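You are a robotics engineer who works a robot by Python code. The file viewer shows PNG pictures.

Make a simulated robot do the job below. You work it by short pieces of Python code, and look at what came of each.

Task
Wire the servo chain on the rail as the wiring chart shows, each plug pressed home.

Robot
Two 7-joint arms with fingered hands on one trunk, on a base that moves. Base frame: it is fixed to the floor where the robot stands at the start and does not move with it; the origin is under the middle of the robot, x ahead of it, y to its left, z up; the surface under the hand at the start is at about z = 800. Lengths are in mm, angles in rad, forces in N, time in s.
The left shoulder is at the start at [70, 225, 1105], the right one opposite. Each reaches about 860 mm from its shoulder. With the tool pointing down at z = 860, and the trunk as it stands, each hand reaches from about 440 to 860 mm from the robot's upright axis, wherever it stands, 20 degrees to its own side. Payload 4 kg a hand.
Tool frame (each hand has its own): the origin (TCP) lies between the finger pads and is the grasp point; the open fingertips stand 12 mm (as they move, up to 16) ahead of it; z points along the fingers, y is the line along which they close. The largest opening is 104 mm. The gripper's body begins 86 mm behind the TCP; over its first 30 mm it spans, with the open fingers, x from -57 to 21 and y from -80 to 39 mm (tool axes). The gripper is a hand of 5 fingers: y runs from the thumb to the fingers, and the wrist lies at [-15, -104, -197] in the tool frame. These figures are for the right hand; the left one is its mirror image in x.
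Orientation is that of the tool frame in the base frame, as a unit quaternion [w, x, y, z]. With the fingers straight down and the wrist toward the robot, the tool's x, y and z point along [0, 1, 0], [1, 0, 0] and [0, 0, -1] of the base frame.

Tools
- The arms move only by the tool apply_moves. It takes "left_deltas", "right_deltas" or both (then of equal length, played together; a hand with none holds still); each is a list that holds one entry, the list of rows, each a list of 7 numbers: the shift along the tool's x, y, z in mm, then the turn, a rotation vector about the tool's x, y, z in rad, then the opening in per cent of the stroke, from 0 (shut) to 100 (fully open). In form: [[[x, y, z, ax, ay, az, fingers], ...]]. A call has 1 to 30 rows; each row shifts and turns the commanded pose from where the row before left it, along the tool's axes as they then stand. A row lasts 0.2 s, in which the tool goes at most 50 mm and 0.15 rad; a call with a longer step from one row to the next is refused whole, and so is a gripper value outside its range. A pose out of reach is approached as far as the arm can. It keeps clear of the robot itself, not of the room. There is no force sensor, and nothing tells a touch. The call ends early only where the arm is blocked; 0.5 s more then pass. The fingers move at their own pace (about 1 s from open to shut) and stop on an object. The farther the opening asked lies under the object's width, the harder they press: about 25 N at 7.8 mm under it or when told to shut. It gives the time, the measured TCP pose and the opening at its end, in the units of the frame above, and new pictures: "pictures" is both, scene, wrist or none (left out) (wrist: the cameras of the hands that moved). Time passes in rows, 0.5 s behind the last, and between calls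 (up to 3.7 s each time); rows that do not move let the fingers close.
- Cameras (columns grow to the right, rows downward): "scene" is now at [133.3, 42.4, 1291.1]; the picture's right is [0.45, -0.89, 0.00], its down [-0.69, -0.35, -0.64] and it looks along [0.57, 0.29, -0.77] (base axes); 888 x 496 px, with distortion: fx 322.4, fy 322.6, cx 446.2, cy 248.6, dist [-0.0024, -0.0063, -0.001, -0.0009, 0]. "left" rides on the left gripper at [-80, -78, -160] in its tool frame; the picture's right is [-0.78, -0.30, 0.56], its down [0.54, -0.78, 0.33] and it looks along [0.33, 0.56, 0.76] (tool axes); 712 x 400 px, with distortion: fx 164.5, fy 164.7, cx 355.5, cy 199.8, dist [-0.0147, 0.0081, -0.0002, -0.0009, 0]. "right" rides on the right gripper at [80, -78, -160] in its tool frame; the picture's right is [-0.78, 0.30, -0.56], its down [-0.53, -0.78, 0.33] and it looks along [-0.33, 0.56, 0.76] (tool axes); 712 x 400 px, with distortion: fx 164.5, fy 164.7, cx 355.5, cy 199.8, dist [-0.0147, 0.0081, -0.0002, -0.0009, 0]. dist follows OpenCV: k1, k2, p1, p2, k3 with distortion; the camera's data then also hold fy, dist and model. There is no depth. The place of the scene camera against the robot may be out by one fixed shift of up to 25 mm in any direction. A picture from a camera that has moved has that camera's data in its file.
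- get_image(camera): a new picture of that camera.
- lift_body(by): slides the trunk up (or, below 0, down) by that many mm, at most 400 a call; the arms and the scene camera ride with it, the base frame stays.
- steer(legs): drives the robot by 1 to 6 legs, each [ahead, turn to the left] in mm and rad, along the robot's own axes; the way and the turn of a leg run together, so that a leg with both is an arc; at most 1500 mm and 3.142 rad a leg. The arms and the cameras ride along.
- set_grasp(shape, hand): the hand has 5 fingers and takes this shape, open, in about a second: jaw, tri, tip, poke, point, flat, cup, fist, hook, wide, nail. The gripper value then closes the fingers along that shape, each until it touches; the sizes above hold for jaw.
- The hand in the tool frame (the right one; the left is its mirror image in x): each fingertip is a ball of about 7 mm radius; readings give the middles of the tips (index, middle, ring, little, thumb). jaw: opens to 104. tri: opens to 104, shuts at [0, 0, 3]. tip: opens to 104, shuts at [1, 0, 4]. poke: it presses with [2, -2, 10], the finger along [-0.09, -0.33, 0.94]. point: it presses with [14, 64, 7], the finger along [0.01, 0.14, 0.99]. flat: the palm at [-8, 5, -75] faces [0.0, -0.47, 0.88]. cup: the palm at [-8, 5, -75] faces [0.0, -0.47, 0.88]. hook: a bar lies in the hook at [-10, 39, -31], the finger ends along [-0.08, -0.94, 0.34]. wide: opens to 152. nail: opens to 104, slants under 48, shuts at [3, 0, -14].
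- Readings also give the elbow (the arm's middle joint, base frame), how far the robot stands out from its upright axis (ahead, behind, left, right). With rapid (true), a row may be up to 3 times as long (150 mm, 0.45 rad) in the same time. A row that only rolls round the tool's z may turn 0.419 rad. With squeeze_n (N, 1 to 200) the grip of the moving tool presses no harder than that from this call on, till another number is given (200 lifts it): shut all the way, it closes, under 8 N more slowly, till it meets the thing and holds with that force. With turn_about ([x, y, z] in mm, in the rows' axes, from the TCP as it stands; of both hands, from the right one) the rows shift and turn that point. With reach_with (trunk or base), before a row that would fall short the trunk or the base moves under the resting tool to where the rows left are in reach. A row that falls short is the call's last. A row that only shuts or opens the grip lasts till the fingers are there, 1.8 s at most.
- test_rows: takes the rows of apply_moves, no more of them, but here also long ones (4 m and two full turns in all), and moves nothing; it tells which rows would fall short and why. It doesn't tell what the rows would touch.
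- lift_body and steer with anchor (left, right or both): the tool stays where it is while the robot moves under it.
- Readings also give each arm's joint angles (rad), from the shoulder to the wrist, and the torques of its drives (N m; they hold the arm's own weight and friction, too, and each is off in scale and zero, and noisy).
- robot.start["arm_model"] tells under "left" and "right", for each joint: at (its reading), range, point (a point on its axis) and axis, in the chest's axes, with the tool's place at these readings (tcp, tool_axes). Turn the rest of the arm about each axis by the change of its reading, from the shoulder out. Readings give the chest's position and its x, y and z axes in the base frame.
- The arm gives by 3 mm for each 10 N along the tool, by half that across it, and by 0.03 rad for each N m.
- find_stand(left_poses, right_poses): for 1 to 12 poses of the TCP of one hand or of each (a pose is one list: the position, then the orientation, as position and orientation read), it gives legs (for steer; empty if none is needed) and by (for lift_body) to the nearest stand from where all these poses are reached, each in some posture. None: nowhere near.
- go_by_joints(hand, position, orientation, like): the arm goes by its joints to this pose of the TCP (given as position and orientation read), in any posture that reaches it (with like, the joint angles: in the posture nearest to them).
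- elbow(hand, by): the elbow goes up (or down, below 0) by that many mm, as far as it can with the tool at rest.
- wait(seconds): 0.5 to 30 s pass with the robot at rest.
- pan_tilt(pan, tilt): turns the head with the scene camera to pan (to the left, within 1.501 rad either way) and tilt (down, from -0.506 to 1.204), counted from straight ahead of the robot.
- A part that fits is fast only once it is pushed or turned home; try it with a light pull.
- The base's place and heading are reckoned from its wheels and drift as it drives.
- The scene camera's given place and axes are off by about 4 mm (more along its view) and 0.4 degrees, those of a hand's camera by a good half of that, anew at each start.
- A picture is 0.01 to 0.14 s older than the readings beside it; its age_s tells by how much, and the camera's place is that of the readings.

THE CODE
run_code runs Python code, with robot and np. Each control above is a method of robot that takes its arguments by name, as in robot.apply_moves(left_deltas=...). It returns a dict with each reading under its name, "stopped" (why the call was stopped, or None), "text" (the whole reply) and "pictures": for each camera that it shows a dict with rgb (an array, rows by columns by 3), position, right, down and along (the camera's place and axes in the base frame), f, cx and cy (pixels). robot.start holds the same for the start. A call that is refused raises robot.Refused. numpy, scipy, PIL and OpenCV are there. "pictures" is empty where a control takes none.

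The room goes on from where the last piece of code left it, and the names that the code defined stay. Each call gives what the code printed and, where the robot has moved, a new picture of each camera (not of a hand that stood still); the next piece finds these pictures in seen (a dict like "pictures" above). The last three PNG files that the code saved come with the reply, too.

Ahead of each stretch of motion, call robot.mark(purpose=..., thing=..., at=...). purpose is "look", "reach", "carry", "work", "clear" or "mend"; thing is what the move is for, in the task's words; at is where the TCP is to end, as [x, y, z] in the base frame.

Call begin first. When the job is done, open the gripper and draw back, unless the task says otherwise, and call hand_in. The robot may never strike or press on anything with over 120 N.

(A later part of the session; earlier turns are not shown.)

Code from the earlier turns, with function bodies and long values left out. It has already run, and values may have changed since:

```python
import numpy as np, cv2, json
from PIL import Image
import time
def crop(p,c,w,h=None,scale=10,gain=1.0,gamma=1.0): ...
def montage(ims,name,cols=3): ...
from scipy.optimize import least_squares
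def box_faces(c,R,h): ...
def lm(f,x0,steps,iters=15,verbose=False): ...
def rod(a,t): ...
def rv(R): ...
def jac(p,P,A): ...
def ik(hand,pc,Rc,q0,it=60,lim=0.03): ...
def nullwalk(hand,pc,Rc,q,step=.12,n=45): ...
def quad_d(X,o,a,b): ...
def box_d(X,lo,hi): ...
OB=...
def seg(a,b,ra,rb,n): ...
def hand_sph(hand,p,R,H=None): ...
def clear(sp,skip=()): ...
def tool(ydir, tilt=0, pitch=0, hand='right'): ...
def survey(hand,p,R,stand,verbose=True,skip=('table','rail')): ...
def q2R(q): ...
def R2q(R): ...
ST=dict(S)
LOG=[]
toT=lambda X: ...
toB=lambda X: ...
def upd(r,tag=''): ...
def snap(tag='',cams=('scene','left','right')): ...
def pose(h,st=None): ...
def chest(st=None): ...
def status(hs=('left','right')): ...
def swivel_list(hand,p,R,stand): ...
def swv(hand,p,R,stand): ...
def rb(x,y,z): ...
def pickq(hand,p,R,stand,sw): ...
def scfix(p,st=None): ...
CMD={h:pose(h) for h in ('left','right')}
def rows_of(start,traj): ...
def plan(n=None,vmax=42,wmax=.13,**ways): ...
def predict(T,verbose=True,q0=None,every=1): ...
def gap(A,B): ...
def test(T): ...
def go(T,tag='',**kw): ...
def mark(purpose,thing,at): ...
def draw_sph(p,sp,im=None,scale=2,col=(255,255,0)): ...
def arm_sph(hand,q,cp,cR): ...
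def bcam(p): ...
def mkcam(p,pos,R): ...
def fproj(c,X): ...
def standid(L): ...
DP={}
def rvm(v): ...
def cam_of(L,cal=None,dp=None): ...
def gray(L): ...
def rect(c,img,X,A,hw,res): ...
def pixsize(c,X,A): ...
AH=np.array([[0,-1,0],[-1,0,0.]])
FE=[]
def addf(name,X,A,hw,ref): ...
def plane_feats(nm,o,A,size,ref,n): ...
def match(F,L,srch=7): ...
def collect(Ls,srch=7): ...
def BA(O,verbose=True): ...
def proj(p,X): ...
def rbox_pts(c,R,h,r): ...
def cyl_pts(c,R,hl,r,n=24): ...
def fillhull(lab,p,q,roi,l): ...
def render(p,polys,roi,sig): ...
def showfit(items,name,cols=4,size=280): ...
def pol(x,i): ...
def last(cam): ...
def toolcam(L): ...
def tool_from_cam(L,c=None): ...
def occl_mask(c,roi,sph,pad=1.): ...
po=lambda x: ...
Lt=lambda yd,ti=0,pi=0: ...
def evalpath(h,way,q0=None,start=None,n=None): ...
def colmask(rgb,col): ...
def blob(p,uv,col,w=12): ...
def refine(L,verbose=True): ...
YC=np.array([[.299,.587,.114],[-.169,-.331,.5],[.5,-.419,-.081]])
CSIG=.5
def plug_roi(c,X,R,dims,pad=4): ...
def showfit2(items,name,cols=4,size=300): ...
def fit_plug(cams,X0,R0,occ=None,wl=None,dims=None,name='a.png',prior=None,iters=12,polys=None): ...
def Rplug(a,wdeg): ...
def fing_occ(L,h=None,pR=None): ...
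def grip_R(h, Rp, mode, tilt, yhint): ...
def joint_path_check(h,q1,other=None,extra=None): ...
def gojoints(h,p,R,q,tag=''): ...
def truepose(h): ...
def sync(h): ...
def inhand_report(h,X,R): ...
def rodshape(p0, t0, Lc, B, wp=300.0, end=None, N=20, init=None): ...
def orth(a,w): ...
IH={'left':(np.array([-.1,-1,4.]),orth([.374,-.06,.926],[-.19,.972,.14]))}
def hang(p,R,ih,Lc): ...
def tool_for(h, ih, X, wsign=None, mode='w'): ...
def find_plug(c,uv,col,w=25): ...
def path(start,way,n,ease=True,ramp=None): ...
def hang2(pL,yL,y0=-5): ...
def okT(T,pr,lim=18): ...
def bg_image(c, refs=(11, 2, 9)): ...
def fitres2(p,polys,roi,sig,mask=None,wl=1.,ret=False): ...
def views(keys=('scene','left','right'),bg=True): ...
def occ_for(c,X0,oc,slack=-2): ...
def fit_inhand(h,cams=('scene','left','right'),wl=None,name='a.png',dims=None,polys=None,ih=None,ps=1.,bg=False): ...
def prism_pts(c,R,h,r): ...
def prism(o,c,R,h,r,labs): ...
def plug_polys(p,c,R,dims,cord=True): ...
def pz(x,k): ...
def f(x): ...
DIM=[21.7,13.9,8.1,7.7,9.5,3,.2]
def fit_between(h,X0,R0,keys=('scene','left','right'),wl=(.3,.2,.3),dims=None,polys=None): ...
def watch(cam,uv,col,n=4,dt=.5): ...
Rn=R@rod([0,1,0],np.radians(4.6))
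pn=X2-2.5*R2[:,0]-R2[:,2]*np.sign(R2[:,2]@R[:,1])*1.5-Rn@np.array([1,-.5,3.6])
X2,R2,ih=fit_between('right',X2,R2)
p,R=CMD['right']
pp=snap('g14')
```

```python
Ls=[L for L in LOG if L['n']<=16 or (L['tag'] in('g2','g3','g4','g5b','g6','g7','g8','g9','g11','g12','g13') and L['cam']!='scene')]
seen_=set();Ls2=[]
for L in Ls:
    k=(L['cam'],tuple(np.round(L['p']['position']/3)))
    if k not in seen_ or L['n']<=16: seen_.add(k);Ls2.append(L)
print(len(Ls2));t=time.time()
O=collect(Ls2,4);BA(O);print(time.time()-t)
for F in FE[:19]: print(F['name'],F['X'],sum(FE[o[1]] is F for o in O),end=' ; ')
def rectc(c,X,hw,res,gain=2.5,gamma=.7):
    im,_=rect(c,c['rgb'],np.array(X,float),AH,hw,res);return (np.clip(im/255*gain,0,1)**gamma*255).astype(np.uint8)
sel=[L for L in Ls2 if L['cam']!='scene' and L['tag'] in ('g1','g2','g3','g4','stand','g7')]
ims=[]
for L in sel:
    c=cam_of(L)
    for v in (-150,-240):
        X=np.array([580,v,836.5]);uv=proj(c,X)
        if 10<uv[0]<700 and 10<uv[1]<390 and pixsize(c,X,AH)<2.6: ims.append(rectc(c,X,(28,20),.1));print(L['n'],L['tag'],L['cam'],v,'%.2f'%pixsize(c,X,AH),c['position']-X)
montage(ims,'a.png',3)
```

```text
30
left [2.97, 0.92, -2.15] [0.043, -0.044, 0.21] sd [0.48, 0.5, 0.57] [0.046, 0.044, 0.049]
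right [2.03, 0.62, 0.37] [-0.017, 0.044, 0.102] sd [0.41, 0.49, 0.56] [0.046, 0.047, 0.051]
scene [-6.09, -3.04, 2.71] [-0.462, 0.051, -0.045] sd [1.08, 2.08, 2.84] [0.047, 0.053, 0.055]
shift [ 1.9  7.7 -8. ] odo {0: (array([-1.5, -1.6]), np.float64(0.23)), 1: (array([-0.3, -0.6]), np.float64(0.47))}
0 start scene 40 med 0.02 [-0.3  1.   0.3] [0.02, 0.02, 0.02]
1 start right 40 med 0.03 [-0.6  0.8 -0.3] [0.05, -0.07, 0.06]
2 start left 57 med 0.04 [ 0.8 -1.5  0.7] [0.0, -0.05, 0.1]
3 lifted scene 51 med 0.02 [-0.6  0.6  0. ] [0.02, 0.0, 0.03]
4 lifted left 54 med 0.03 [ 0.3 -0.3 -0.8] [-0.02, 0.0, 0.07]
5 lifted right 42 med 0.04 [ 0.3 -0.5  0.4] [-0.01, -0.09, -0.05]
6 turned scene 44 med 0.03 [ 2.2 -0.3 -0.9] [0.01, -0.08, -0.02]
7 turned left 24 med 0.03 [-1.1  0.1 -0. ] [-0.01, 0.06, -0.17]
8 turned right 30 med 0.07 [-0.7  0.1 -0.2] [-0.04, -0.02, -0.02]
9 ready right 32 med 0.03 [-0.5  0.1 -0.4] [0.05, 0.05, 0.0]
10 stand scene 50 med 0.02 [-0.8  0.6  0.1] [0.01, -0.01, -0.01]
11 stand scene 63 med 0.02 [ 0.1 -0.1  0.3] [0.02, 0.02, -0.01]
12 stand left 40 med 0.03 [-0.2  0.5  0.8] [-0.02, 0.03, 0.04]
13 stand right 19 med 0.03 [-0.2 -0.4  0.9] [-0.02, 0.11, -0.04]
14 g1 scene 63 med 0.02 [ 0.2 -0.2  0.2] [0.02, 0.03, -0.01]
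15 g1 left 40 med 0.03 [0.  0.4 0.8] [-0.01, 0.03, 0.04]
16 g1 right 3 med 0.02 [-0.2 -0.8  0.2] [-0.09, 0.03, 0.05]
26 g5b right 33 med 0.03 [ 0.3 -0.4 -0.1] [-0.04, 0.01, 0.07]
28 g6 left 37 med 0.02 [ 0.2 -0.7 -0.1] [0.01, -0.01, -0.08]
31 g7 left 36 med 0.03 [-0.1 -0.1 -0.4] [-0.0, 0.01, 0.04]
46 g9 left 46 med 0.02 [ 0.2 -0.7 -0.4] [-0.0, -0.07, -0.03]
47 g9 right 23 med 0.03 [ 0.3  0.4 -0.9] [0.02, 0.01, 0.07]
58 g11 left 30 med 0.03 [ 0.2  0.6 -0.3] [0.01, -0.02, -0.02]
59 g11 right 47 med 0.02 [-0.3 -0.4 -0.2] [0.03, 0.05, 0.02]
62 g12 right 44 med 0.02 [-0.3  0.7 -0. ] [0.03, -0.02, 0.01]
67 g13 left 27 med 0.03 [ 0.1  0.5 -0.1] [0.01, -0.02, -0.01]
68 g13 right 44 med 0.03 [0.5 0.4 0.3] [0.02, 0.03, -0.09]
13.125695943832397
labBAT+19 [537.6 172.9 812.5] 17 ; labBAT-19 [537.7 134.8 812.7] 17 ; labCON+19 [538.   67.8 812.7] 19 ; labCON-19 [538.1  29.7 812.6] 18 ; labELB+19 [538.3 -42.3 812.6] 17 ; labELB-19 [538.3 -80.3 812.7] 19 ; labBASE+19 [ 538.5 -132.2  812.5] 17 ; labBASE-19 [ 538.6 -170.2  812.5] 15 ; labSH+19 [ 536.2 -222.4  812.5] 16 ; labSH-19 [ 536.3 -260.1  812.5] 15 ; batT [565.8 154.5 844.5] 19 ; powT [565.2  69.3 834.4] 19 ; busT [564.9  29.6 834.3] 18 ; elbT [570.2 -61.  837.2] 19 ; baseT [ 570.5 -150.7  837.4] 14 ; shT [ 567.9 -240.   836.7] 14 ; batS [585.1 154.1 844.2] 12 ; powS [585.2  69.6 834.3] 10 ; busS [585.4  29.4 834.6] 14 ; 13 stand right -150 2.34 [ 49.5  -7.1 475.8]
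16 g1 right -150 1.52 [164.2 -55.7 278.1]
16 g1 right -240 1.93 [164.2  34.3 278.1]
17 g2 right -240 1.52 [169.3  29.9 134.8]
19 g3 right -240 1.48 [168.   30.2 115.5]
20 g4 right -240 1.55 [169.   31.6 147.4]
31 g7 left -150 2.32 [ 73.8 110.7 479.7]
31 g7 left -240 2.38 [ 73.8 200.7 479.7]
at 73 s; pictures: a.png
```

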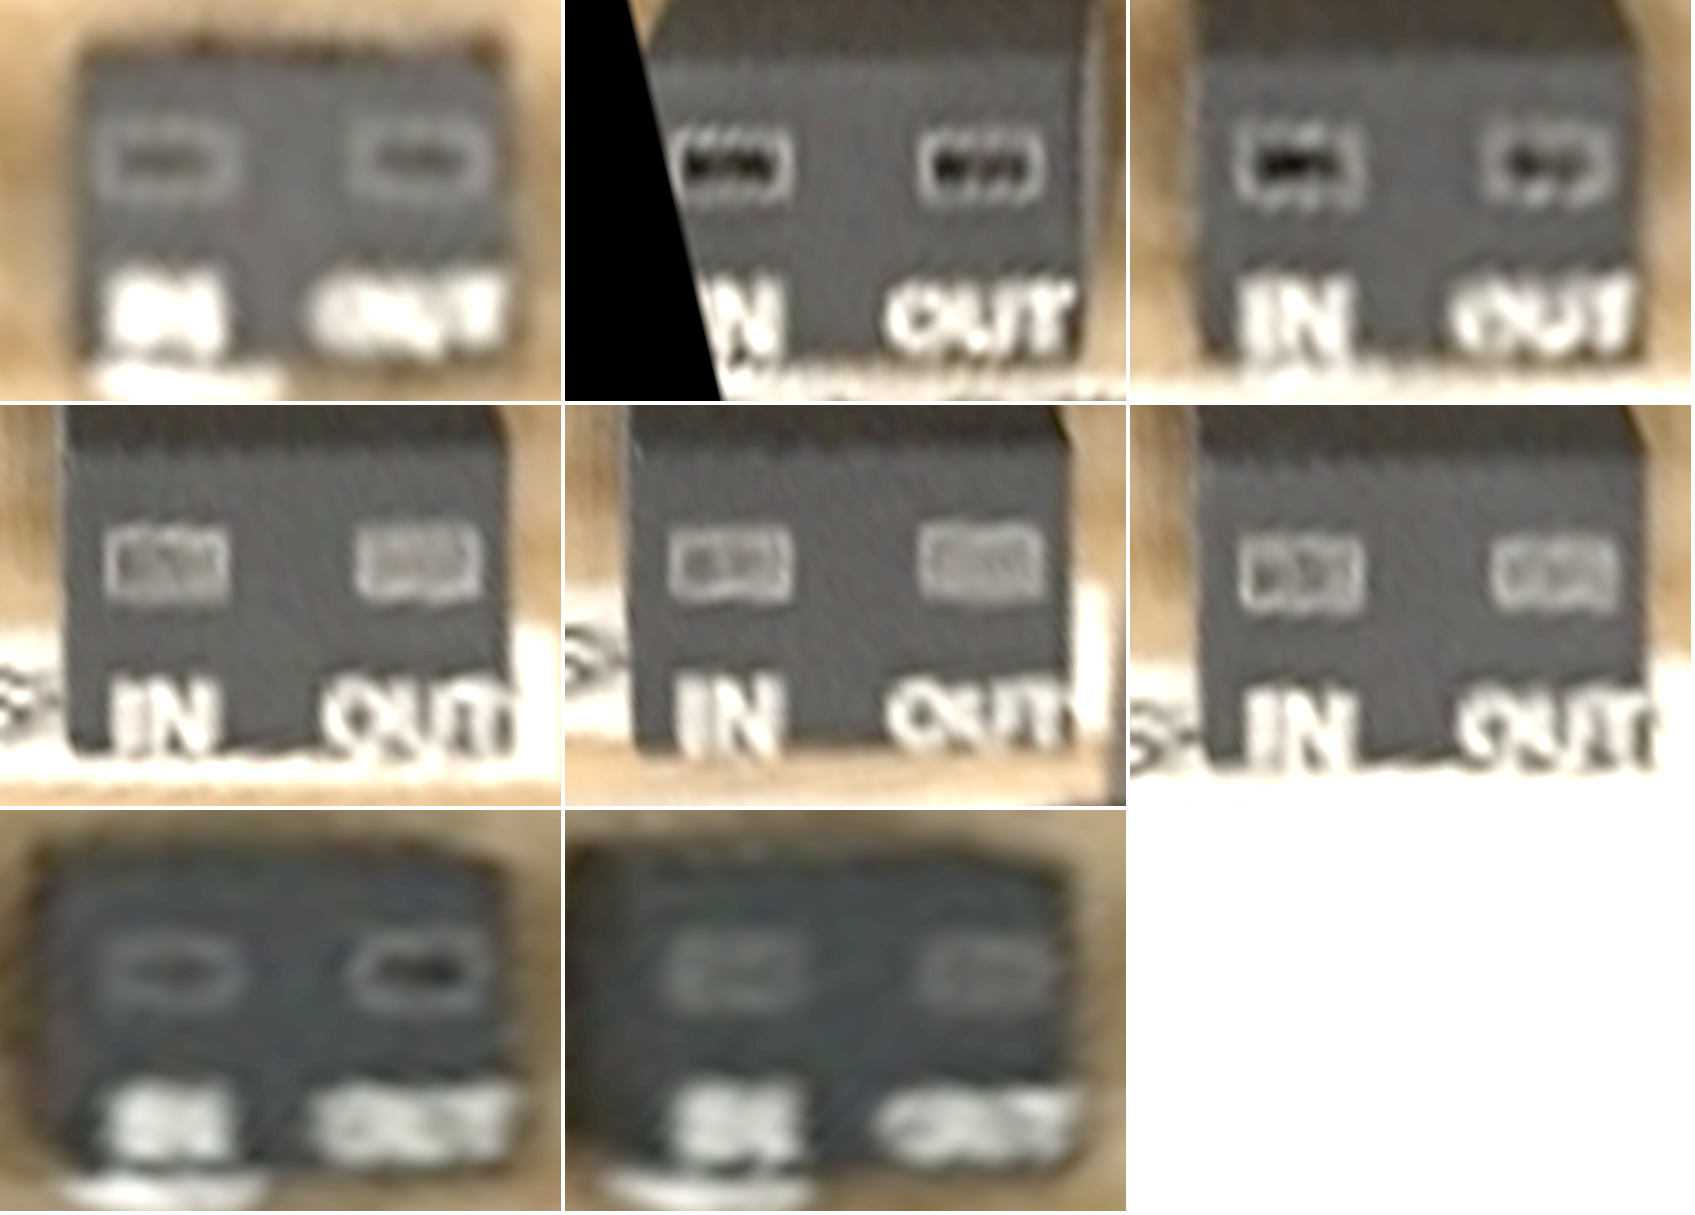

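```python
SOCK={'BAT':[585.1,154.1,844.2],'POWER':[585.2,69.6,834.3],'BUS':[585.3,29.4,834.3],'ELB_IN':[584.5,-47.5,837],'BASE_IN':[584,-138,837],'BASE_OUT':[584,-163,837],'SH_IN':[584,-227.5,837],'SH_OUT':[584,-252.5,837]}
SOCK={k:np.array(v,float) for k,v in SOCK.items()}
def sock_obs(c,g,X,rnd):
    ps=pixsize(c,X,AH);res=.2
    if ps>3.0 or c['position'][2]-X[2]<.5*np.linalg.norm(c['position']-X): return None
    hw=(6.6,6.6) if rnd else (9,6.6);sr=2.4
    I,ins=rect(c,g,X,AH,(hw[0]+sr,hw[1]+sr),res)
    if not ins: return None
    a=np.arange(-hw[0],hw[0]+1e-6,res);b=np.arange(-hw[1],hw[1]+1e-6,res);aa,bb=np.meshgrid(a,b)
    if rnd: rr=np.hypot(aa,bb);outer=rr<4.2;inner=rr<3
    else: outer=(abs(aa)<6.2)&(abs(bb)<3.7);inner=(abs(aa)<5)&(abs(bb)<2.5)
    sg=.5*ps/res;B=np.stack([np.ones(aa.size),aa.ravel(),bb.ravel(),cv2.GaussianBlur((outer&~inner).astype(np.float32),(0,0),sg).ravel(),cv2.GaussianBlur(inner.astype(np.float32),(0,0),sg).ravel()],1);Pi=np.linalg.pinv(B)
    n=I.shape[0]-aa.shape[0]+1;E=np.zeros((n,n))
    for j in range(n):
        for i in range(n):
            y=I[j:j+aa.shape[0],i:i+aa.shape[1]].ravel();co=Pi@y;r=y-B@co;r0=y-B[:,:3]@np.linalg.lstsq(B[:,:3],y,rcond=None)[0] if (i,j)==(n//2,n//2) else None
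            E[j,i]=r@r
            if r0 is not None: tot=r0@r0
    j,i=np.unravel_index(E.argmin(),E.shape)
    if not(0<i<n-1 and 0<j<n-1) or E[j,i]>.45*tot: return None
    di=.5*(E[j,i-1]-E[j,i+1])/(E[j,i-1]-2*E[j,i]+E[j,i+1]);dj=.5*(E[j-1,i]-E[j+1,i])/(E[j-1,i]-2*E[j,i]+E[j+1,i])
    return X+AH[0]*((i+di)*res-sr)+AH[1]*((j+dj)*res-sr),ps
def sock_update(Ls,keys=None,verbose=True):
  for k in keys or SOCK:
    ob=[]
    for L in Ls:
        if L['n'] not in DP: continue
        c=cam_of(L);m=sock_obs(c,gray(L),SOCK[k],k in('BAT','POWER'))
        if m: ob.append((L['n'],c['position'],*m))
    if len(ob)<2: print(k,'few',ob);continue
    z0=SOCK[k][2]
    def f(X): return np.r_[np.concatenate([((o+(P-o)*(X[2]-o[2])/(P[2]-o[2]))-X)[:2]/(.12*ps) for n,o,P,ps in ob]),(X[2]-z0)/.5]
    so=least_squares(f,SOCK[k],loss='soft_l1');SOCK[k]=so.x
    if verbose: print(k,np.round(so.x,2).tolist(),[(n,np.round(P[:2]-so.x[:2],1).tolist()) for n,o,P,ps in ob])
sock_update([L for L in Ls2 if len([o for o in O if o[0]==L['n']])>2])
```

```text
BAT [583.79, 153.64, 844.12] [(1, [-0.1, 0.0]), (2, [0.0, 0.1]), (5, [-0.5, -0.1]), (9, [0.1, 0.2]), (10, [0.1, 0.1]), (11, [-0.2, -0.4]), (14, [-0.3, -0.1]), (26, [0.1, -0.4]), (28, [-0.0, -0.1]), (31, [0.4, 0.2]), (46, [0.1, -0.2]), (47, [0.2, 0.1]), (59, [0.1, -0.2]), (62, [-0.0, 0.1]), (68, [-0.1, 0.1])]
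POWER [583.87, 68.58, 834.27] [(0, [-0.5, 1.9]), (1, [0.1, -0.3]), (2, [0.1, 0.3]), (9, [0.0, 0.1]), (10, [0.2, -0.2]), (11, [0.1, -0.1]), (14, [0.2, -0.1]), (26, [0.3, -0.2]), (28, [-0.1, 0.2]), (31, [0.1, -0.1]), (46, [-0.1, -0.1]), (58, [-0.2, 0.3]), (59, [0.2, 0.2]), (62, [-0.2, -0.3]), (67, [-0.2, 0.1]), (68, [-0.1, 0.1])]
BUS [583.88, 28.79, 834.5] [(1, [0.1, 0.2]), (2, [0.2, -0.3]), (9, [0.2, -0.3]), (10, [0.2, 0.0]), (11, [-0.1, -0.2]), (12, [-0.1, -0.0]), (14, [-0.1, -0.3]), (15, [-0.1, -0.1]), (26, [0.1, -0.3]), (28, [0.1, 0.2]), (31, [-0.0, 0.4]), (46, [-0.1, 0.0]), (58, [-0.5, 0.2]), (59, [0.1, 0.1]), (62, [0.1, -0.3]), (67, [-0.4, 0.3]), (68, [0.3, -0.2])]
ELB_IN [583.93, -48.9, 837.04] [(1, [-0.4, 0.2]), (3, [-0.1, -0.0]), (10, [0.0, 0.1]), (11, [0.4, -0.1]), (12, [-0.3, 0.2]), (13, [-0.0, 0.1]), (14, [0.3, -0.2]), (15, [-0.1, 0.1]), (28, [-0.1, 0.2]), (31, [-0.0, -0.1]), (46, [-0.1, -0.2]), (58, [0.2, 0.4]), (59, [0.2, -0.1]), (62, [-0.4, -0.2]), (67, [0.2, 0.3]), (68, [0.1, -0.9])]
BASE_IN [583.95, -138.72, 837.14] [(1, [0.6, 0.1]), (10, [0.1, -0.4]), (11, [0.1, 0.1]), (12, [-0.1, 0.1]), (13, [-0.0, 0.2]), (14, [0.3, 0.0]), (15, [-0.3, 0.2]), (28, [-0.1, -0.1]), (31, [-0.1, -0.3]), (46, [0.0, -0.1]), (59, [-0.1, -0.2])]
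BASE_OUT [583.87, -163.23, 836.7] [(1, [0.3, 0.9]), (10, [-0.0, 0.1]), (11, [0.0, 0.6]), (12, [-0.2, 0.6]), (13, [0.2, -0.5]), (14, [-0.1, 0.4]), (15, [-0.0, 0.6]), (16, [-0.2, -0.3]), (28, [0.1, 0.3]), (31, [0.1, -0.5]), (46, [0.0, -0.3]), (59, [-0.0, 0.0])]
SH_IN [583.96, -228.56, 837.19] [(1, [0.0, 0.3]), (10, [0.1, 0.1]), (11, [0.4, -0.3]), (13, [-0.5, 0.6]), (14, [0.2, 0.3]), (16, [-0.1, -0.1]), (28, [0.1, 0.0]), (31, [-0.0, -0.2]), (46, [0.0, -0.3]), (59, [-0.1, -0.3]), (68, [-0.1, -0.4])]
SH_OUT [583.91, -253.06, 836.78] [(10, [0.1, 0.2]), (11, [-0.2, 0.6]), (14, [0.0, 0.4]), (16, [0.1, -0.3]), (28, [-0.0, 0.4]), (31, [-0.0, -0.2]), (46, [0.0, 0.1]), (59, [0.3, -0.5]), (62, [-0.2, 0.8])]
at 73 s; pictures: none, as the robot has not moved
```

```python
for k,v,z in (('BAT',153.6,844.1),('POWER',68.6,834.3),('BUS',28.7,834.3),('ELB_IN',-48.8,836.8),('BASE_IN',-138.7,836.8),('BASE_OUT',-163.4,836.8),('SH_IN',-228.6,836.8),('SH_OUT',-253.3,836.8)): SOCK[k]=np.array([583.9,v,z])
Xc=np.array([F['X'] for F in FE if F['name']=='chart']);c0=Xc.mean(0);nC=np.linalg.svd(Xc-c0)[2][2];nC*=np.sign(nC[2]);print('chart u at z=805',c0[0]+(c0[2]-805)*nC[2]/nC[0])
OB['chart']=lambda X:quad_d(X,np.array([641,296,805.]),np.array([0,-421,0.]),np.array([150.5,0,259.]))-1
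IH['left']=fit_inhand('left',wl=[.15,.15,.3],ps=1,name='b.png')
IH['right']=(np.array([.3,-.7,5.]),orth([-.42,-.12,.9],[-.9,0,-.42]))
NOSE=DIM[0]/2+DIM[3]
def ins_pose(h,sock,hgt,yhint,ih=None,d=(0,0)):
    # hgt: nose tip above the socket's mouth
    return tool_for(h,ih or IH[h],SOCK[sock]+[d[0],d[1],hgt+NOSE],yhint)
def tool_for(h,ih,X,yhint):
    best=None
    for sg in (1,-1):
        R=orth([0,0,-1],[0,sg,0])@ih[1].T;sc_=R[:,1]@yhint
        if best is None or sc_>best[0]: best=(sc_,np.array(X)-R@ih[0],R)
    return best[1],best[2]
sync('left');sync('right')
pRh,RRh=ins_pose('right','SH_IN',16,[1,0,0]);pLw,RLw=np.array([594,-92,895.]),Lt(-66,16)
T=plan(right=[(np.array([598,-185,985.]),tool(-3,27,0),0),(pRh+[0,0,35],RRh,0),(pRh,RRh,0)],left=[(np.array([630,-62,1100.]),Lt(-64,14,4),0),(pLw+[3,3,50],RLw,0),(pLw,RLw,0)],vmax=36)
pr=predict(T,every=3);print([int(np.linalg.norm(a[0]-b[0])) for a,b in zip(T['left'],T['right'])]);print(okT(T,pr))
```

```text
chart u at z=805 638.7519956890003
plug [646.99, -59.76, 1244.46] axis [0.308, -0.011, -0.951] width [0.376, -0.917, 0.132] sd [0.1, 0.03, 0.07] [0.2, 0.3, 0.2] rms 2.91
plug in tool [-1.48, 0.14, 6.83] pinch mid [-0.8 -1.3  2.4] pinch in plug frame [-3.6, -1.6, -2.59] axis in tool [0.465, 0.014, 0.885] width in tool [-0.077, 0.997, 0.025]
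left sync [-0.9  2.5  0.7] [-0.1  0.  -0.1]
right sync [-0.4  1.6  0.1] [ 0.   0.3 -0.1]
r 0 [ 609.  -75. 1068.] ok elb [ 281. -290. 1110.] arm 90 rwall hand 123 cyc 0.24 0.55 -0.44 2.24 0.68 -1.50 0.90
r 3 [ 604. -139. 1028.] ok elb [ 218. -321. 1131.] arm 59 rwall hand 105 cyc 0.05 0.71 -0.29 2.15 0.83 -1.17 0.63
r 6 [ 596. -194.  975.] ok elb [ 177. -334. 1151.] arm 46 rwall hand 98 rwall -0.11 0.80 -0.22 1.97 1.03 -0.85 0.27
r 9 [ 584. -231.  907.] ok elb [ 161. -330. 1151.] arm 50 rwall hand 53 cyc -0.18 0.80 -0.24 1.74 1.29 -0.60 -0.18
r 11 [ 584. -231.  876.] ok elb [ 167. -319. 1139.] arm 61 rwall hand 51 cyc -0.15 0.76 -0.28 1.64 1.35 -0.57 -0.30
l 0 [ 648.  -58. 1237.] ok elb [ 659.  357. 1267.] arm 176 bwall hand 171 bwall 1.16 0.37 -1.02 2.00 1.07 -1.31 0.63
l 3 [ 636.  -60. 1140.] ok elb [ 635.  369. 1219.] arm 181 chart hand 134 chart 0.99 0.39 -1.13 1.97 0.94 -1.18 0.58
l 6 [ 616.  -71. 1038.] ok elb [ 607.  365. 1176.] arm 156 cyc hand 92 chart 0.83 0.36 -1.24 1.84 0.83 -1.03 0.52
l 9 [596. -90. 937.] ok elb [ 578.  341. 1144.] arm 107 cyc hand 56 chart 0.72 0.27 -1.34 1.60 0.77 -0.86 0.43
l 11 [594. -92. 895.] ok elb [ 567.  334. 1132.] arm 90 cyc hand 37 chart 0.68 0.24 -1.36 1.49 0.76 -0.76 0.38
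hand-hand [53, 65, 77, 82, 90, 95, 98, 101, 103, 99, 96, 95]
[174, 159, 147, 140, 137, 138, 138, 143, 146, 144, 141, 140]
min clearance 37 chart
['every row is in reach']
True
at 73 s; pictures: scene, b.png
```

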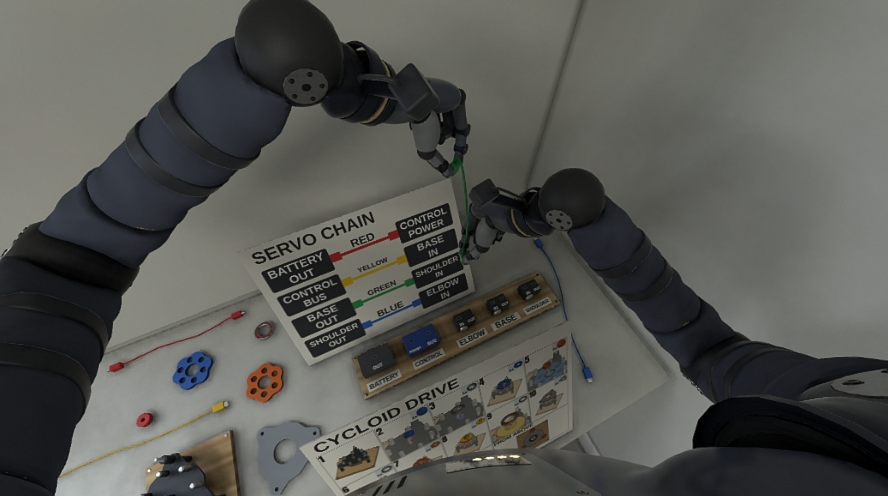

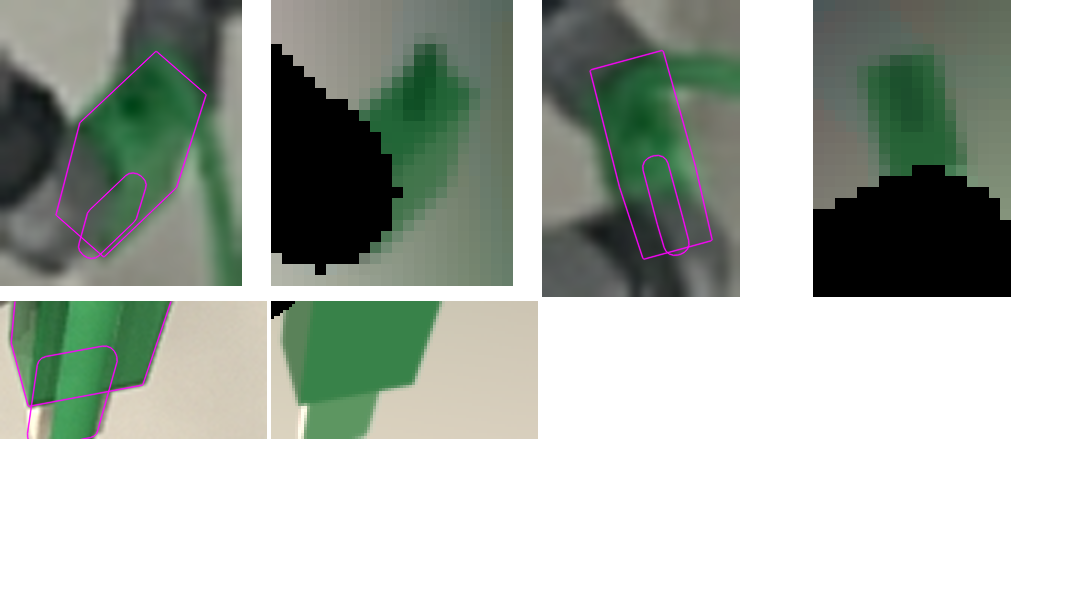

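```python
mark('carry','green plug to SHOULDER IN',pRh);go(T,'g15');print(ST['left_fingertips'],ST['right_fingertips'])
pp=snap('g15');cs=views(bg=False)
for k in ('scene','left','right'): refine(last(k))
def around(cs,X,name,w=60,scale=9,gains=(1.6,2,1.6)):
    montage([crop(c,proj(c,X),w,w,scale=scale,gain=g,gamma=.75)[0] for c,g in zip(cs,gains)],name,3)
around(cs,SOCK['SH_IN']+[0,0,25],'a.png')
```

```text
right err [ 0.1 -0.4  1.1] deg [-0.2 -0.3 -0.4]
left err [1.4 1.  0.9] deg [ 0.1 -0.2 -0. ]
t 76.4 chest [ 228.4  127.4 1383.4] head -14.3
right p [ 584.2 -231.4  876.9] open 2.3 elbow [ 165.5 -319.5 1140.3] q -0.16 0.76 -0.29 1.64 1.35 -0.55 -0.29 arm 61 rwall hand 50 cyc
left p [595.4 -91.  895.9] open 10.6 elbow [ 568.7  331.6 1134.4] q 0.68 0.24 -1.36 1.49 0.75 -0.76 0.37 arm 89 cyc hand 37 chart
[[-1.2, 9.6, 2.8], [7.8, -2.2, -59.8], [24.9, -4.1, -66.4], [37.0, -5.3, -71.3], [-1.6, -12.1, 1.9]] [[0.7, 7.4, 3.6], [-8.3, -3.5, -58.5], [-24.7, -4.4, -65.6], [-36.9, -6.4, -70.2], [-0.2, -10.3, 3.1]]
refine scene 44 med 0.02 [ 0.1 -0.1  0.3] [0.01, 0.03, -0.01]
refine left 15 med 0.06 [-0.2  0.3 -0.1] [-0.02, 0.02, -0.05]
refine right 24 med 0.05 [0.6 0.2 0.4] [0.09, 0.16, 0.01]
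at 76 s; pictures: scene, right, left, a.png
```

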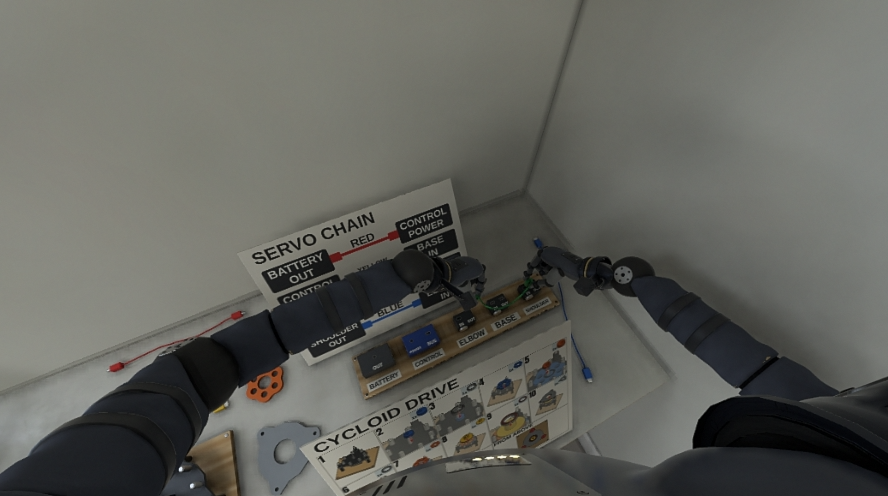

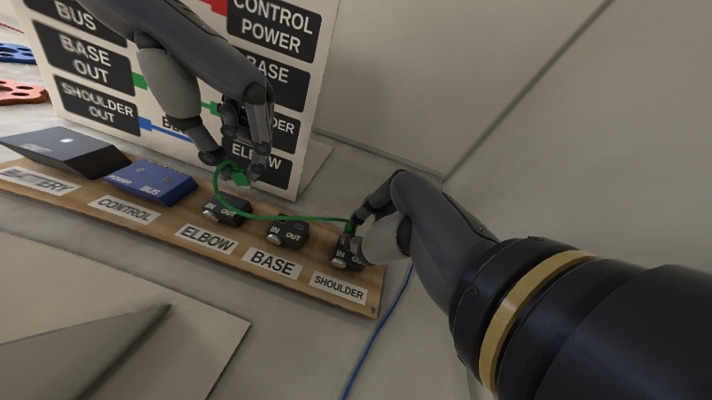

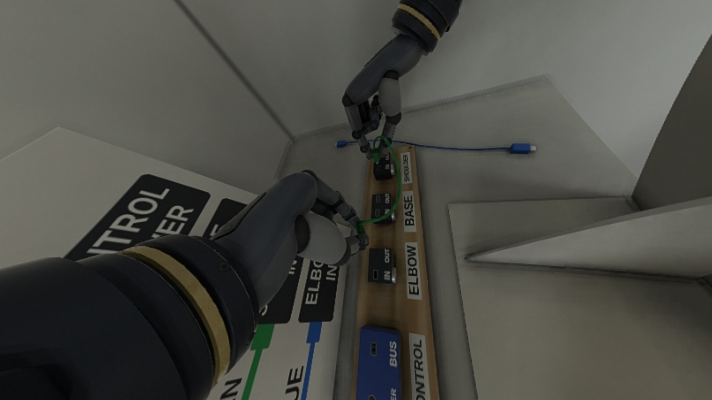

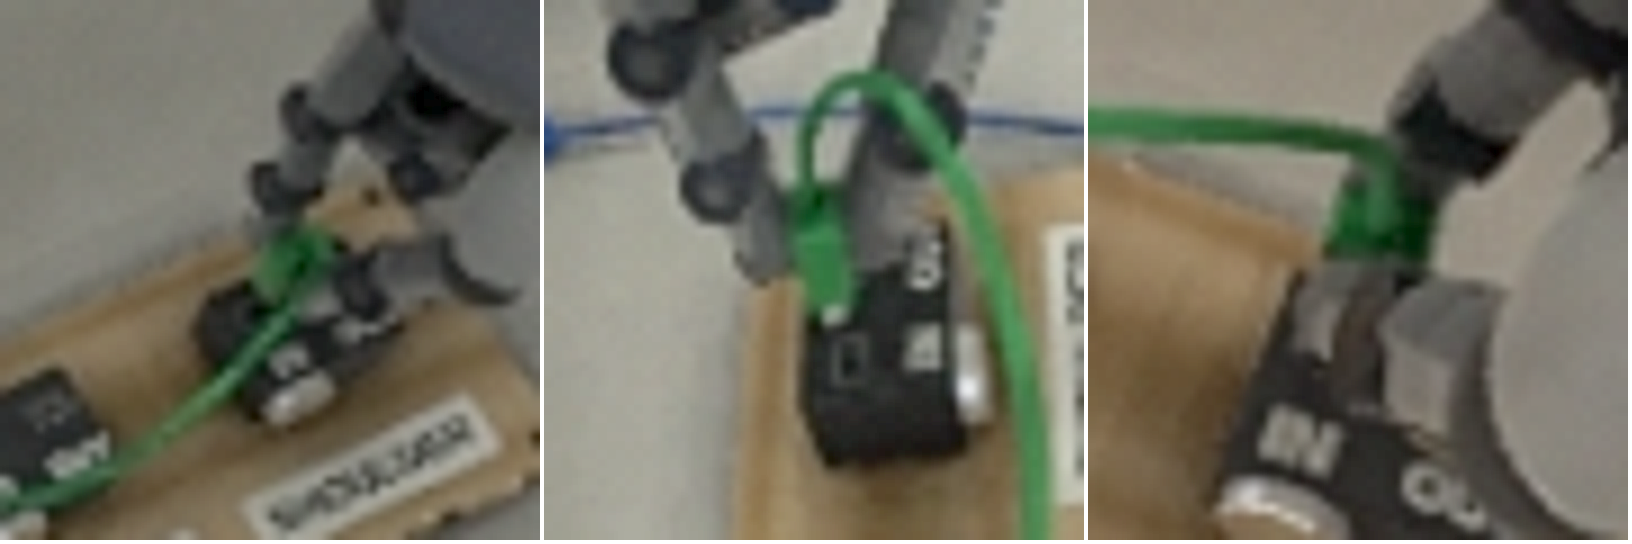

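```python
def snapavg(tag,cams=('scene','left','right'),n=3):
    out=snap(tag,cams)
    for c in cams:
        L=last(c);acc=[L['p']['rgb'].astype(np.float32)]
        for i in range(n-1):
            q=robot.get_image(camera=c)['pictures'][c]
            if np.abs(np.array(q['position'])-L['p']['position']).max()<1e-6: acc.append(q['rgb'].astype(np.float32))
        L['p']['rgb']=np.round(np.mean(acc,0)).astype(np.uint8)
    return out
def nose_report(h,sock,ih=None):
    ih=ih or IH[h];p,R=truepose(h);X=p+R@ih[0];Rp_=R@ih[1];tip=X+Rp_[:,0]*NOSE;w=Rp_[:,1]*np.sign(Rp_[1,1])
    print('nose-socket',np.round(tip-SOCK[sock],2).tolist(),'tilt u,v deg',np.round(np.degrees(Rp_[:2,0]),1).tolist(),'yaw %.1f'%np.degrees(np.arctan2(-w[0],w[1])));return tip-SOCK[sock]
def fing_occ(L,h=None,pR=None):
    h=h or L['cam'];ft=np.array(L['st'][h+'_fingertips']);nail=L['st'][h+'_shape']=='nail'
    sp=np.r_[seg(ft[4],ft[4]+([0,-24,-6] if nail else [0,-6,-22]),7.3,8.6,6),seg(ft[0],ft[0]+([0,16,-14] if nail else [0,9,-18]),6.5,7.5,5)]
    if pR is not None: sp[:,:3]=pR[0]+sp[:,:3]@pR[1].T
    return sp
pp=snapavg('g15')
IH['right']=fit_inhand('right',wl=[.15,.3,.15],ps=2);_=nose_report('right','SH_IN')
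IH['left']=fit_inhand('left',wl=[.15,.15,.3],ps=1,name='b.png')
```

```text
plug [581.88, -229.54, 869.24] axis [0.052, -0.108, -0.993] width [0.009, -0.994, 0.109] sd [0.16, 0.21, 0.32] [1.3, 0.6, 0.8] rms 2.61
plug in tool [-2.1, -2.72, 5.56] pinch mid [ 0.2 -1.5  3.4] pinch in plug frame [-3.18, -0.84, -1.08] axis in tool [-0.515, -0.067, 0.855] width in tool [-0.857, 0.026, -0.514]
nose-socket [-1.05, -2.94, 14.02] tilt u,v deg [3.0, -6.2] yaw 0.5
plug [591.17, -91.94, 888.8] axis [0.13, 0.117, -0.985] width [0.395, -0.917, -0.056] sd [0.1, 0.14, 0.18] [0.8, 0.4, 0.4] rms 2.21
plug in tool [-0.79, -0.72, 7.51] pinch mid [-1.4 -1.2  2.3] pinch in plug frame [-4.89, -0.83, -1.63] axis in tool [0.427, -0.055, 0.903] width in tool [0.004, 0.998, 0.058]
at 76 s; pictures: a.png, b.png
```

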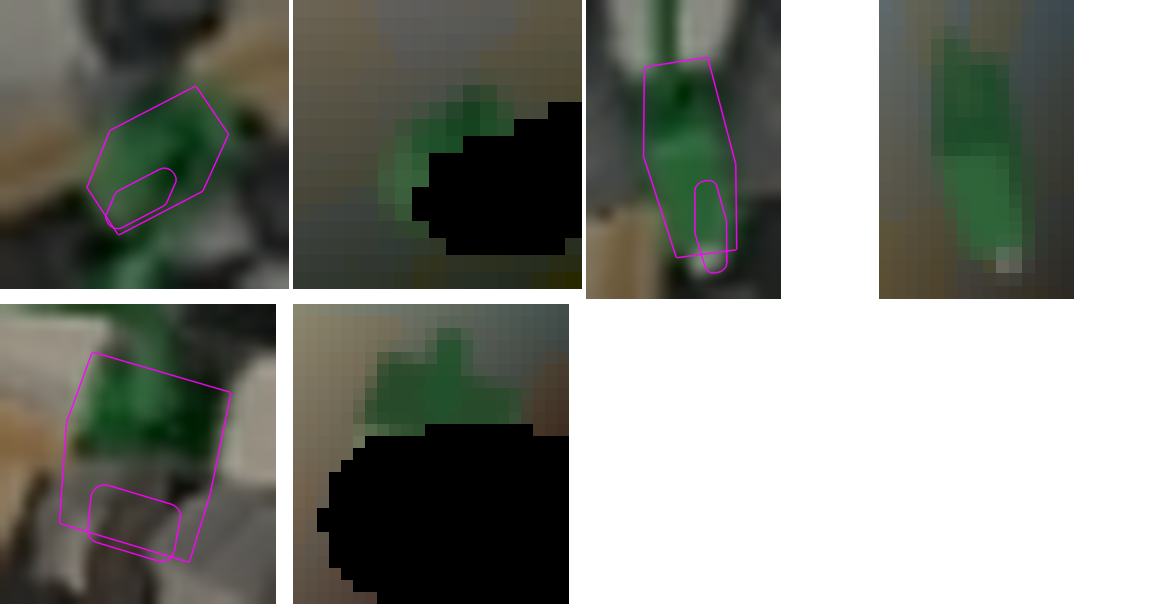

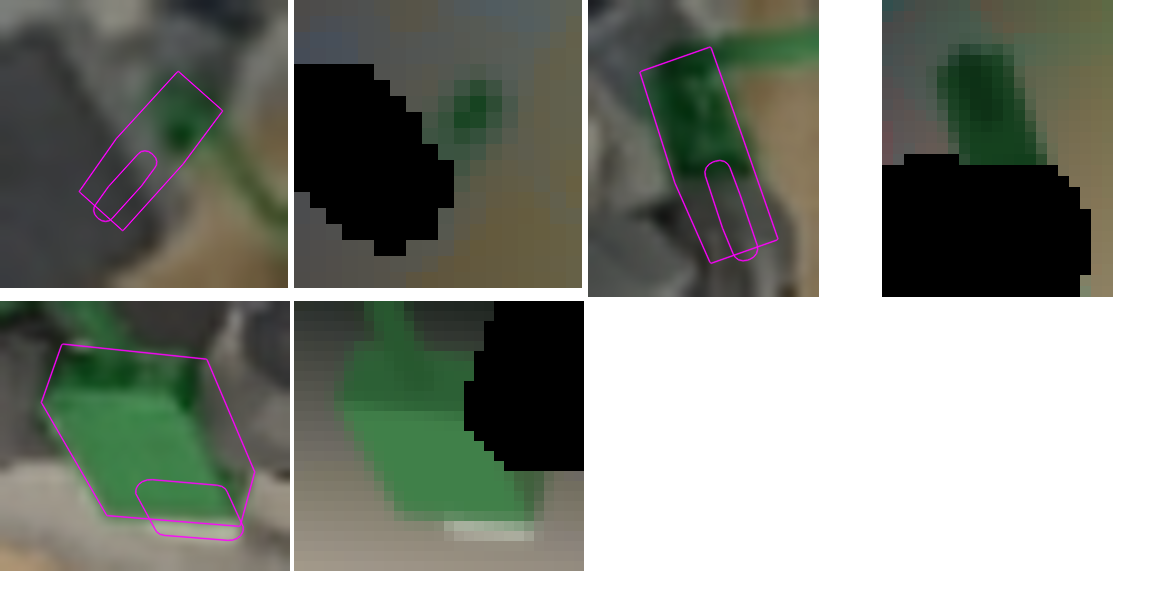

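```python
COLV={'green':np.array([-.53,1,-.47]),'yellow':np.array([-.53,1,-.47]),'red':np.array([.53,-1,.47]),'blue':np.array([-.3,-.7,1.])}
COL=['green']
def plug_polys(p,c,R,dims,cord=True):
    L,W,T_,nl,nw,nt,rr=dims;o=np.array(p['position'])
    def bx(cc,h,labs):
        F=box_faces(cc,R,h);return [(labs[i],q) for i,(q,n) in enumerate(F) if n@(o-q.mean(0))>0]
    body=bx(c,[L/2,W/2,T_/2],[1,2,3,4,5,6]);nose=bx(c+R[:,0]*(L+nl)/2,[nl/2,nw/2,nt/2],[7,7,8,8,9,9])
    cd=[(10,cyl_pts(c-R[:,0]*(L+10)/2,R,5,1.6,8))] if cord else []
    front=R[:,0]@(o-c)
    return (cd+body+nose) if front>L/2 else (nose+body+cd) if front<-L/2 else (cd+nose+body)
def fitres2(p,polys,roi,sig,mask=None,wl=1.,ret=False):
    x0,y0,w,h=roi;rgb=p['rgb'][y0:y0+h,x0:x0+w].astype(float);M_=np.array([YC[0],COLV[COL[0]]]);I=(rgb@M_.T).reshape(-1,2)
    m=np.ones(h*w) if mask is None else mask.ravel().astype(float)
    G=p['bg'][y0:y0+h,x0:x0+w].astype(float)@M_.T if 'bg' in p else None
    C=render(p,polys,roi,sig);yy,xx=np.mgrid[0:h,0:w];xx=xx/w-.5;yy=yy/h-.5;out=[];mod=[]
    for ch in range(2):
        Cc=C if ch==0 else np.array([cv2.GaussianBlur(c_,(0,0),CSIG) for c_ in C]);bg=Cc[0];B=[bg,bg*xx,bg*yy];mm=m
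        if ch==0 and 'lw' in p: mm=m*p['lw'][y0:y0+h,x0:x0+w].ravel()
        if ch==1 and COL[0]=='blue': B.append(bg*np.clip(rgb[...,0]-rgb[...,2],0,None)/30)
        if G is not None: g_=G[...,ch]-G[...,ch].mean();B+=[bg*g_/30,bg*cv2.GaussianBlur(g_,(0,0),1.)/30]
        A=np.stack(B+list(Cc[1:]),-1).reshape(h*w,-1);A2=A*mm[:,None];nb=len(B)
        reg=np.eye(A.shape[1])*1e-3;reg[1,1]+=.5;reg[2,2]+=.5;reg[nb:nb+6,nb:nb+6]+=(np.eye(6)-1/6)*(.2 if ch==0 else 1.);reg[nb+6:nb+9,nb+6:nb+9]+=(np.eye(3)-1/3)*.2
        if ch>0: reg[nb+6:nb+9,nb+6:nb+9]+=np.eye(3)*10
        co=np.linalg.solve(A2.T@A2+reg,A2.T@(I[:,ch]*mm));r=(A@co-I[:,ch])*mm
        out.append((wl if ch==0 else 1.3)*np.sign(r)*np.sqrt(49*np.log1p(r*r/49)));mod.append((A@co).reshape(h,w))
    if ret: return np.hstack([np.vstack([I[:,0].reshape(h,w)*1.6,np.abs(I[:,1]).reshape(h,w)*4]),np.vstack([mod[0]*1.6*m.reshape(h,w),np.abs(mod[1])*4*m.reshape(h,w)])])
    return np.concatenate(out)
def showfit2(items,name,cols=6,size=380):
    ims=[]
    for p,polys,roi,sig,mask in items:
        x0_,y0_,w,h=roi;k=max(2,size//max(w,h))
        im=cv2.resize((np.clip(p['rgb'][y0_:y0_+h,x0_:x0_+w]/255*1.8,0,1)**.8*255).astype(np.uint8),(w*k,h*k),interpolation=cv2.INTER_CUBIC)
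        for l,q in polys:
            if isinstance(l,list) or l<10: cv2.polylines(im,[cv2.convexHull(((proj(p,q)-[x0_,y0_]+.5)*k*16).astype(np.int32))],True,(255,0,255),1,cv2.LINE_AA,4)
        d=np.clip(fitres2(p,polys,roi,sig,mask,ret=True),0,255).astype(np.uint8);d=cv2.resize(d,(w*k,h*k),interpolation=cv2.INTER_NEAREST)
        ims.append(np.hstack([im,np.dstack([d]*3)]))
    montage(ims,name,2)
def byt(tag,cam): return [L for L in LOG if L['tag']==tag and L['cam']==cam][-1]
for tg in ('g11','g12','g14'):
    for k in ('scene','left','right'): refine(byt(tg,k),False)
pR=tool_from_cam(byt('g12','left'));X0=pR[0]+pR[1]@[-1.4,.1,6.8];R0=pR[1]@orth([.465,.014,.885],[-.077,.997,.025]);oc=fing_occ(byt('g12','left'),'left',pR)
cl=[cam_of(byt('g11','right')),cam_of(byt('g12','right')),cam_of(byt('g12','scene')),cam_of(byt('g12','left'))]
rois=[(240,0,42,30),(386,2,38,54),plug_roi(cl[2],X0,R0,DIM),plug_roi(cl[3],X0,R0,DIM)]
masks=[None,None]+[occl_mask(cl[i],rois[i],oc[:6],.8) for i in (2,3)]
yy,xx=np.mgrid[2:56,386:424];masks[1]=xx<(436-(yy-0)*.29-13)
def pz(x): return X0+x[7:10],R0@rvm(x[10:13])
for cs_ in (.3,.6):
    CSIG=cs_
    def f(x): return np.r_[np.concatenate([fitres2(c,plug_polys(c,*pz(x),x[:7]),rois[i],.55,masks[i],[1,1,.1,.1][i]) for i,c in enumerate(cl)]),(x[:3]-[21.8,14,8])/.2*8,x[6]]
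    x,sd,rms=lm(f,np.r_[21.8,14,8,7.5,9.3,3.5,0,np.zeros(6)],np.r_[[.2]*7,[.2,.2,.2,.03,.02,.02]],20);print(np.round(x,2).tolist(),np.round(sd[:6],2).tolist(),rms)
showfit2([(c,plug_polys(c,*pz(x),x[:7]),rois[i],.55,masks[i]) for i,c in enumerate(cl)],'a.png')
```

```text
[21.99, 14.0, 8.73, 6.73, 8.02, 4.24, 0.0, -0.62, -0.07, 0.35, 0.02, -0.01, 0.01] [0.04, 0.03, 0.03, 0.07, 0.06, 0.12] 3.799183694443079
[21.8, 13.98, 8.7, 6.73, 8.12, 4.4, 0.0, -0.64, -0.0, 0.26, 0.02, -0.0, 0.02] [0.05, 0.03, 0.04, 0.07, 0.06, 0.12] 3.728190496943151
at 76 s; pictures: a.png
```

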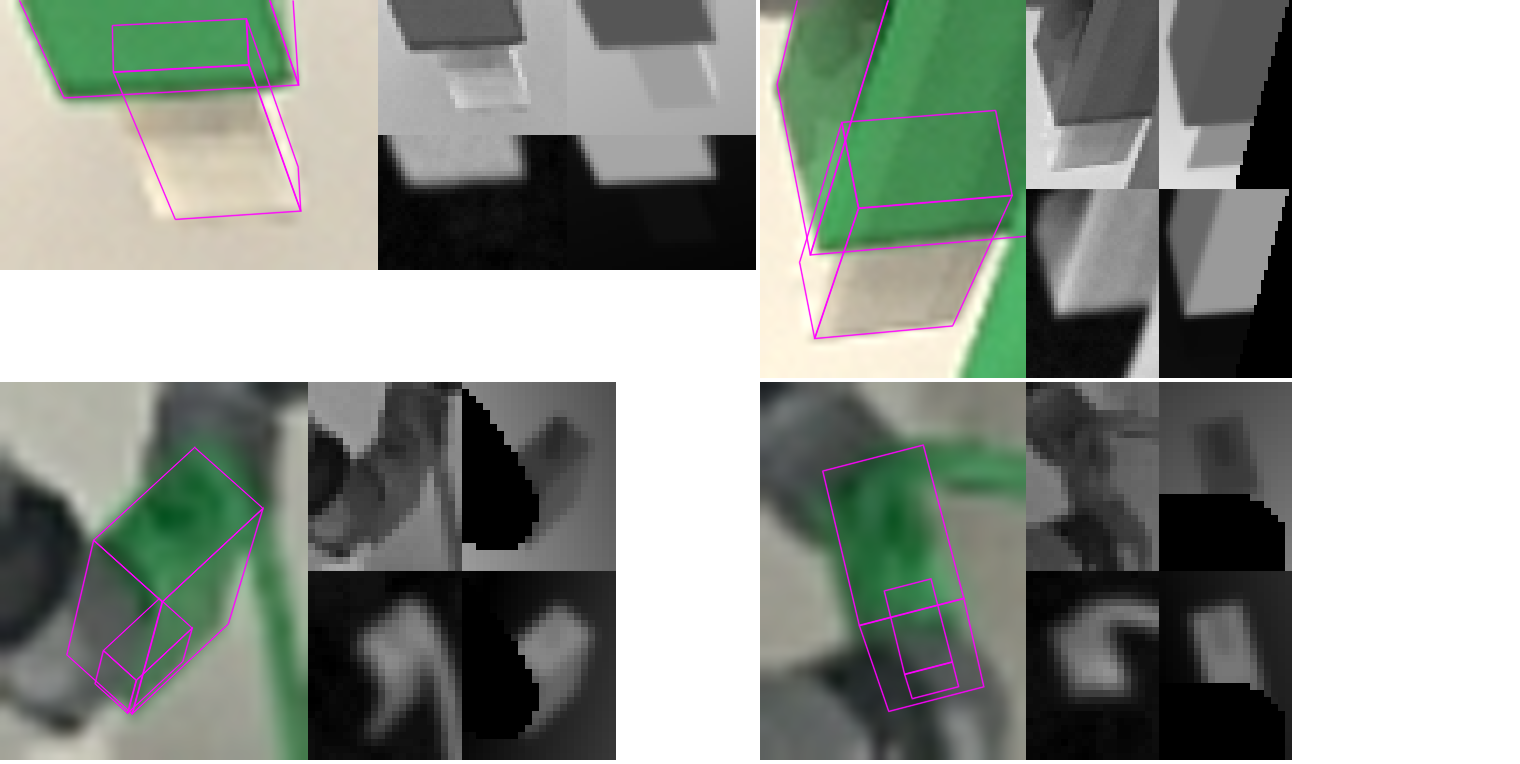

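```python
DIM=[22,14,8.4,7,9,4,0];NOSE=18;CSIG=.5
IH['right']=fit_inhand('right',wl=[.1,.3,.1],ps=2);_=nose_report('right','SH_IN')
a=fit_inhand('right',cams=('left','right'),wl=[.05,.05],ps=2,name=None);_=nose_report('right','SH_IN',a)
IH['left']=fit_inhand('left',cams=('left','right'),wl=[.1,.3],ps=1,name='b.png')
def overlay(c,h,sock,w=34,scale=22,gain=2.4,ih=None,dims=None,polys=None):
    ih=ih or IH[h];p,R=truepose(h);X=p+R@ih[0];Rp_=R@ih[1];S_=SOCK[sock]
    im,o=crop(c,proj(c,(X+S_)/2),w,w,scale=scale,gain=gain,gamma=.7)
    f=lambda q:((proj(c,q)-o+.5)*scale*16).astype(np.int32)
    for l,q in (polys or plug_polys)(c,X,Rp_,dims or DIM,False): cv2.polylines(im,[cv2.convexHull(f(q))],True,(255,0,255),1,cv2.LINE_AA,4)
    t_=np.linspace(0,2*np.pi,24)
    rim=np.c_[4.2*np.cos(t_),4.2*np.sin(t_),0*t_] if sock in('BAT','POWER') else np.array([[3.7,6.2,0],[3.7,-6.2,0],[-3.7,-6.2,0],[-3.7,6.2,0]])
    cv2.polylines(im,[f(S_+rim)],True,(0,255,255),1,cv2.LINE_AA,4);return im
montage([overlay(cam_of(last('left')),'right','SH_IN'),overlay(cam_of(last('right')),'right','SH_IN')],'c.png',2)
```

```text
plug [581.65, -229.78, 869.3] axis [0.072, -0.117, -0.991] width [-0.051, -0.992, 0.113] sd [0.16, 0.2, 0.33] [1.5, 0.7, 0.8] rms 2.08
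plug in tool [-2.28, -2.94, 5.37] pinch mid [ 0.2 -1.5  3.4] pinch in plug frame [-3.11, -1.14, -1.3] axis in tool [-0.523, -0.047, 0.851] width in tool [-0.851, -0.033, -0.524]
nose-socket [-0.95, -3.29, 14.67] tilt u,v deg [4.1, -6.7] yaw -3.0
plug [581.59, -229.88, 869.06] axis [0.065, -0.126, -0.99] width [-0.072, -0.99, 0.122] sd [0.17, 0.22, 0.34] [1.6, 0.8, 0.9] rms 2.00
plug in tool [-2.47, -3.03, 5.54] pinch mid [ 0.2 -1.5  3.4] pinch in plug frame [-3.38, -1.21, -1.33] axis in tool [-0.531, -0.054, 0.846] width in tool [-0.844, -0.053, -0.533]
nose-socket [-1.13, -3.56, 14.45] tilt u,v deg [3.7, -7.2] yaw -4.2
plug [591.22, -92.1, 889.36] axis [0.107, 0.079, -0.991] width [0.379, -0.925, -0.033] sd [0.11, 0.14, 0.19] [0.8, 0.4, 0.4] rms 2.69
plug in tool [-0.95, -0.54, 6.98] pinch mid [-1.4 -1.2  2.3] pinch in plug frame [-4.41, -0.88, -1.38] axis in tool [0.394, -0.03, 0.919] width in tool [-0.019, 0.999, 0.04]
at 76 s; pictures: a.png, b.png, c.png
```

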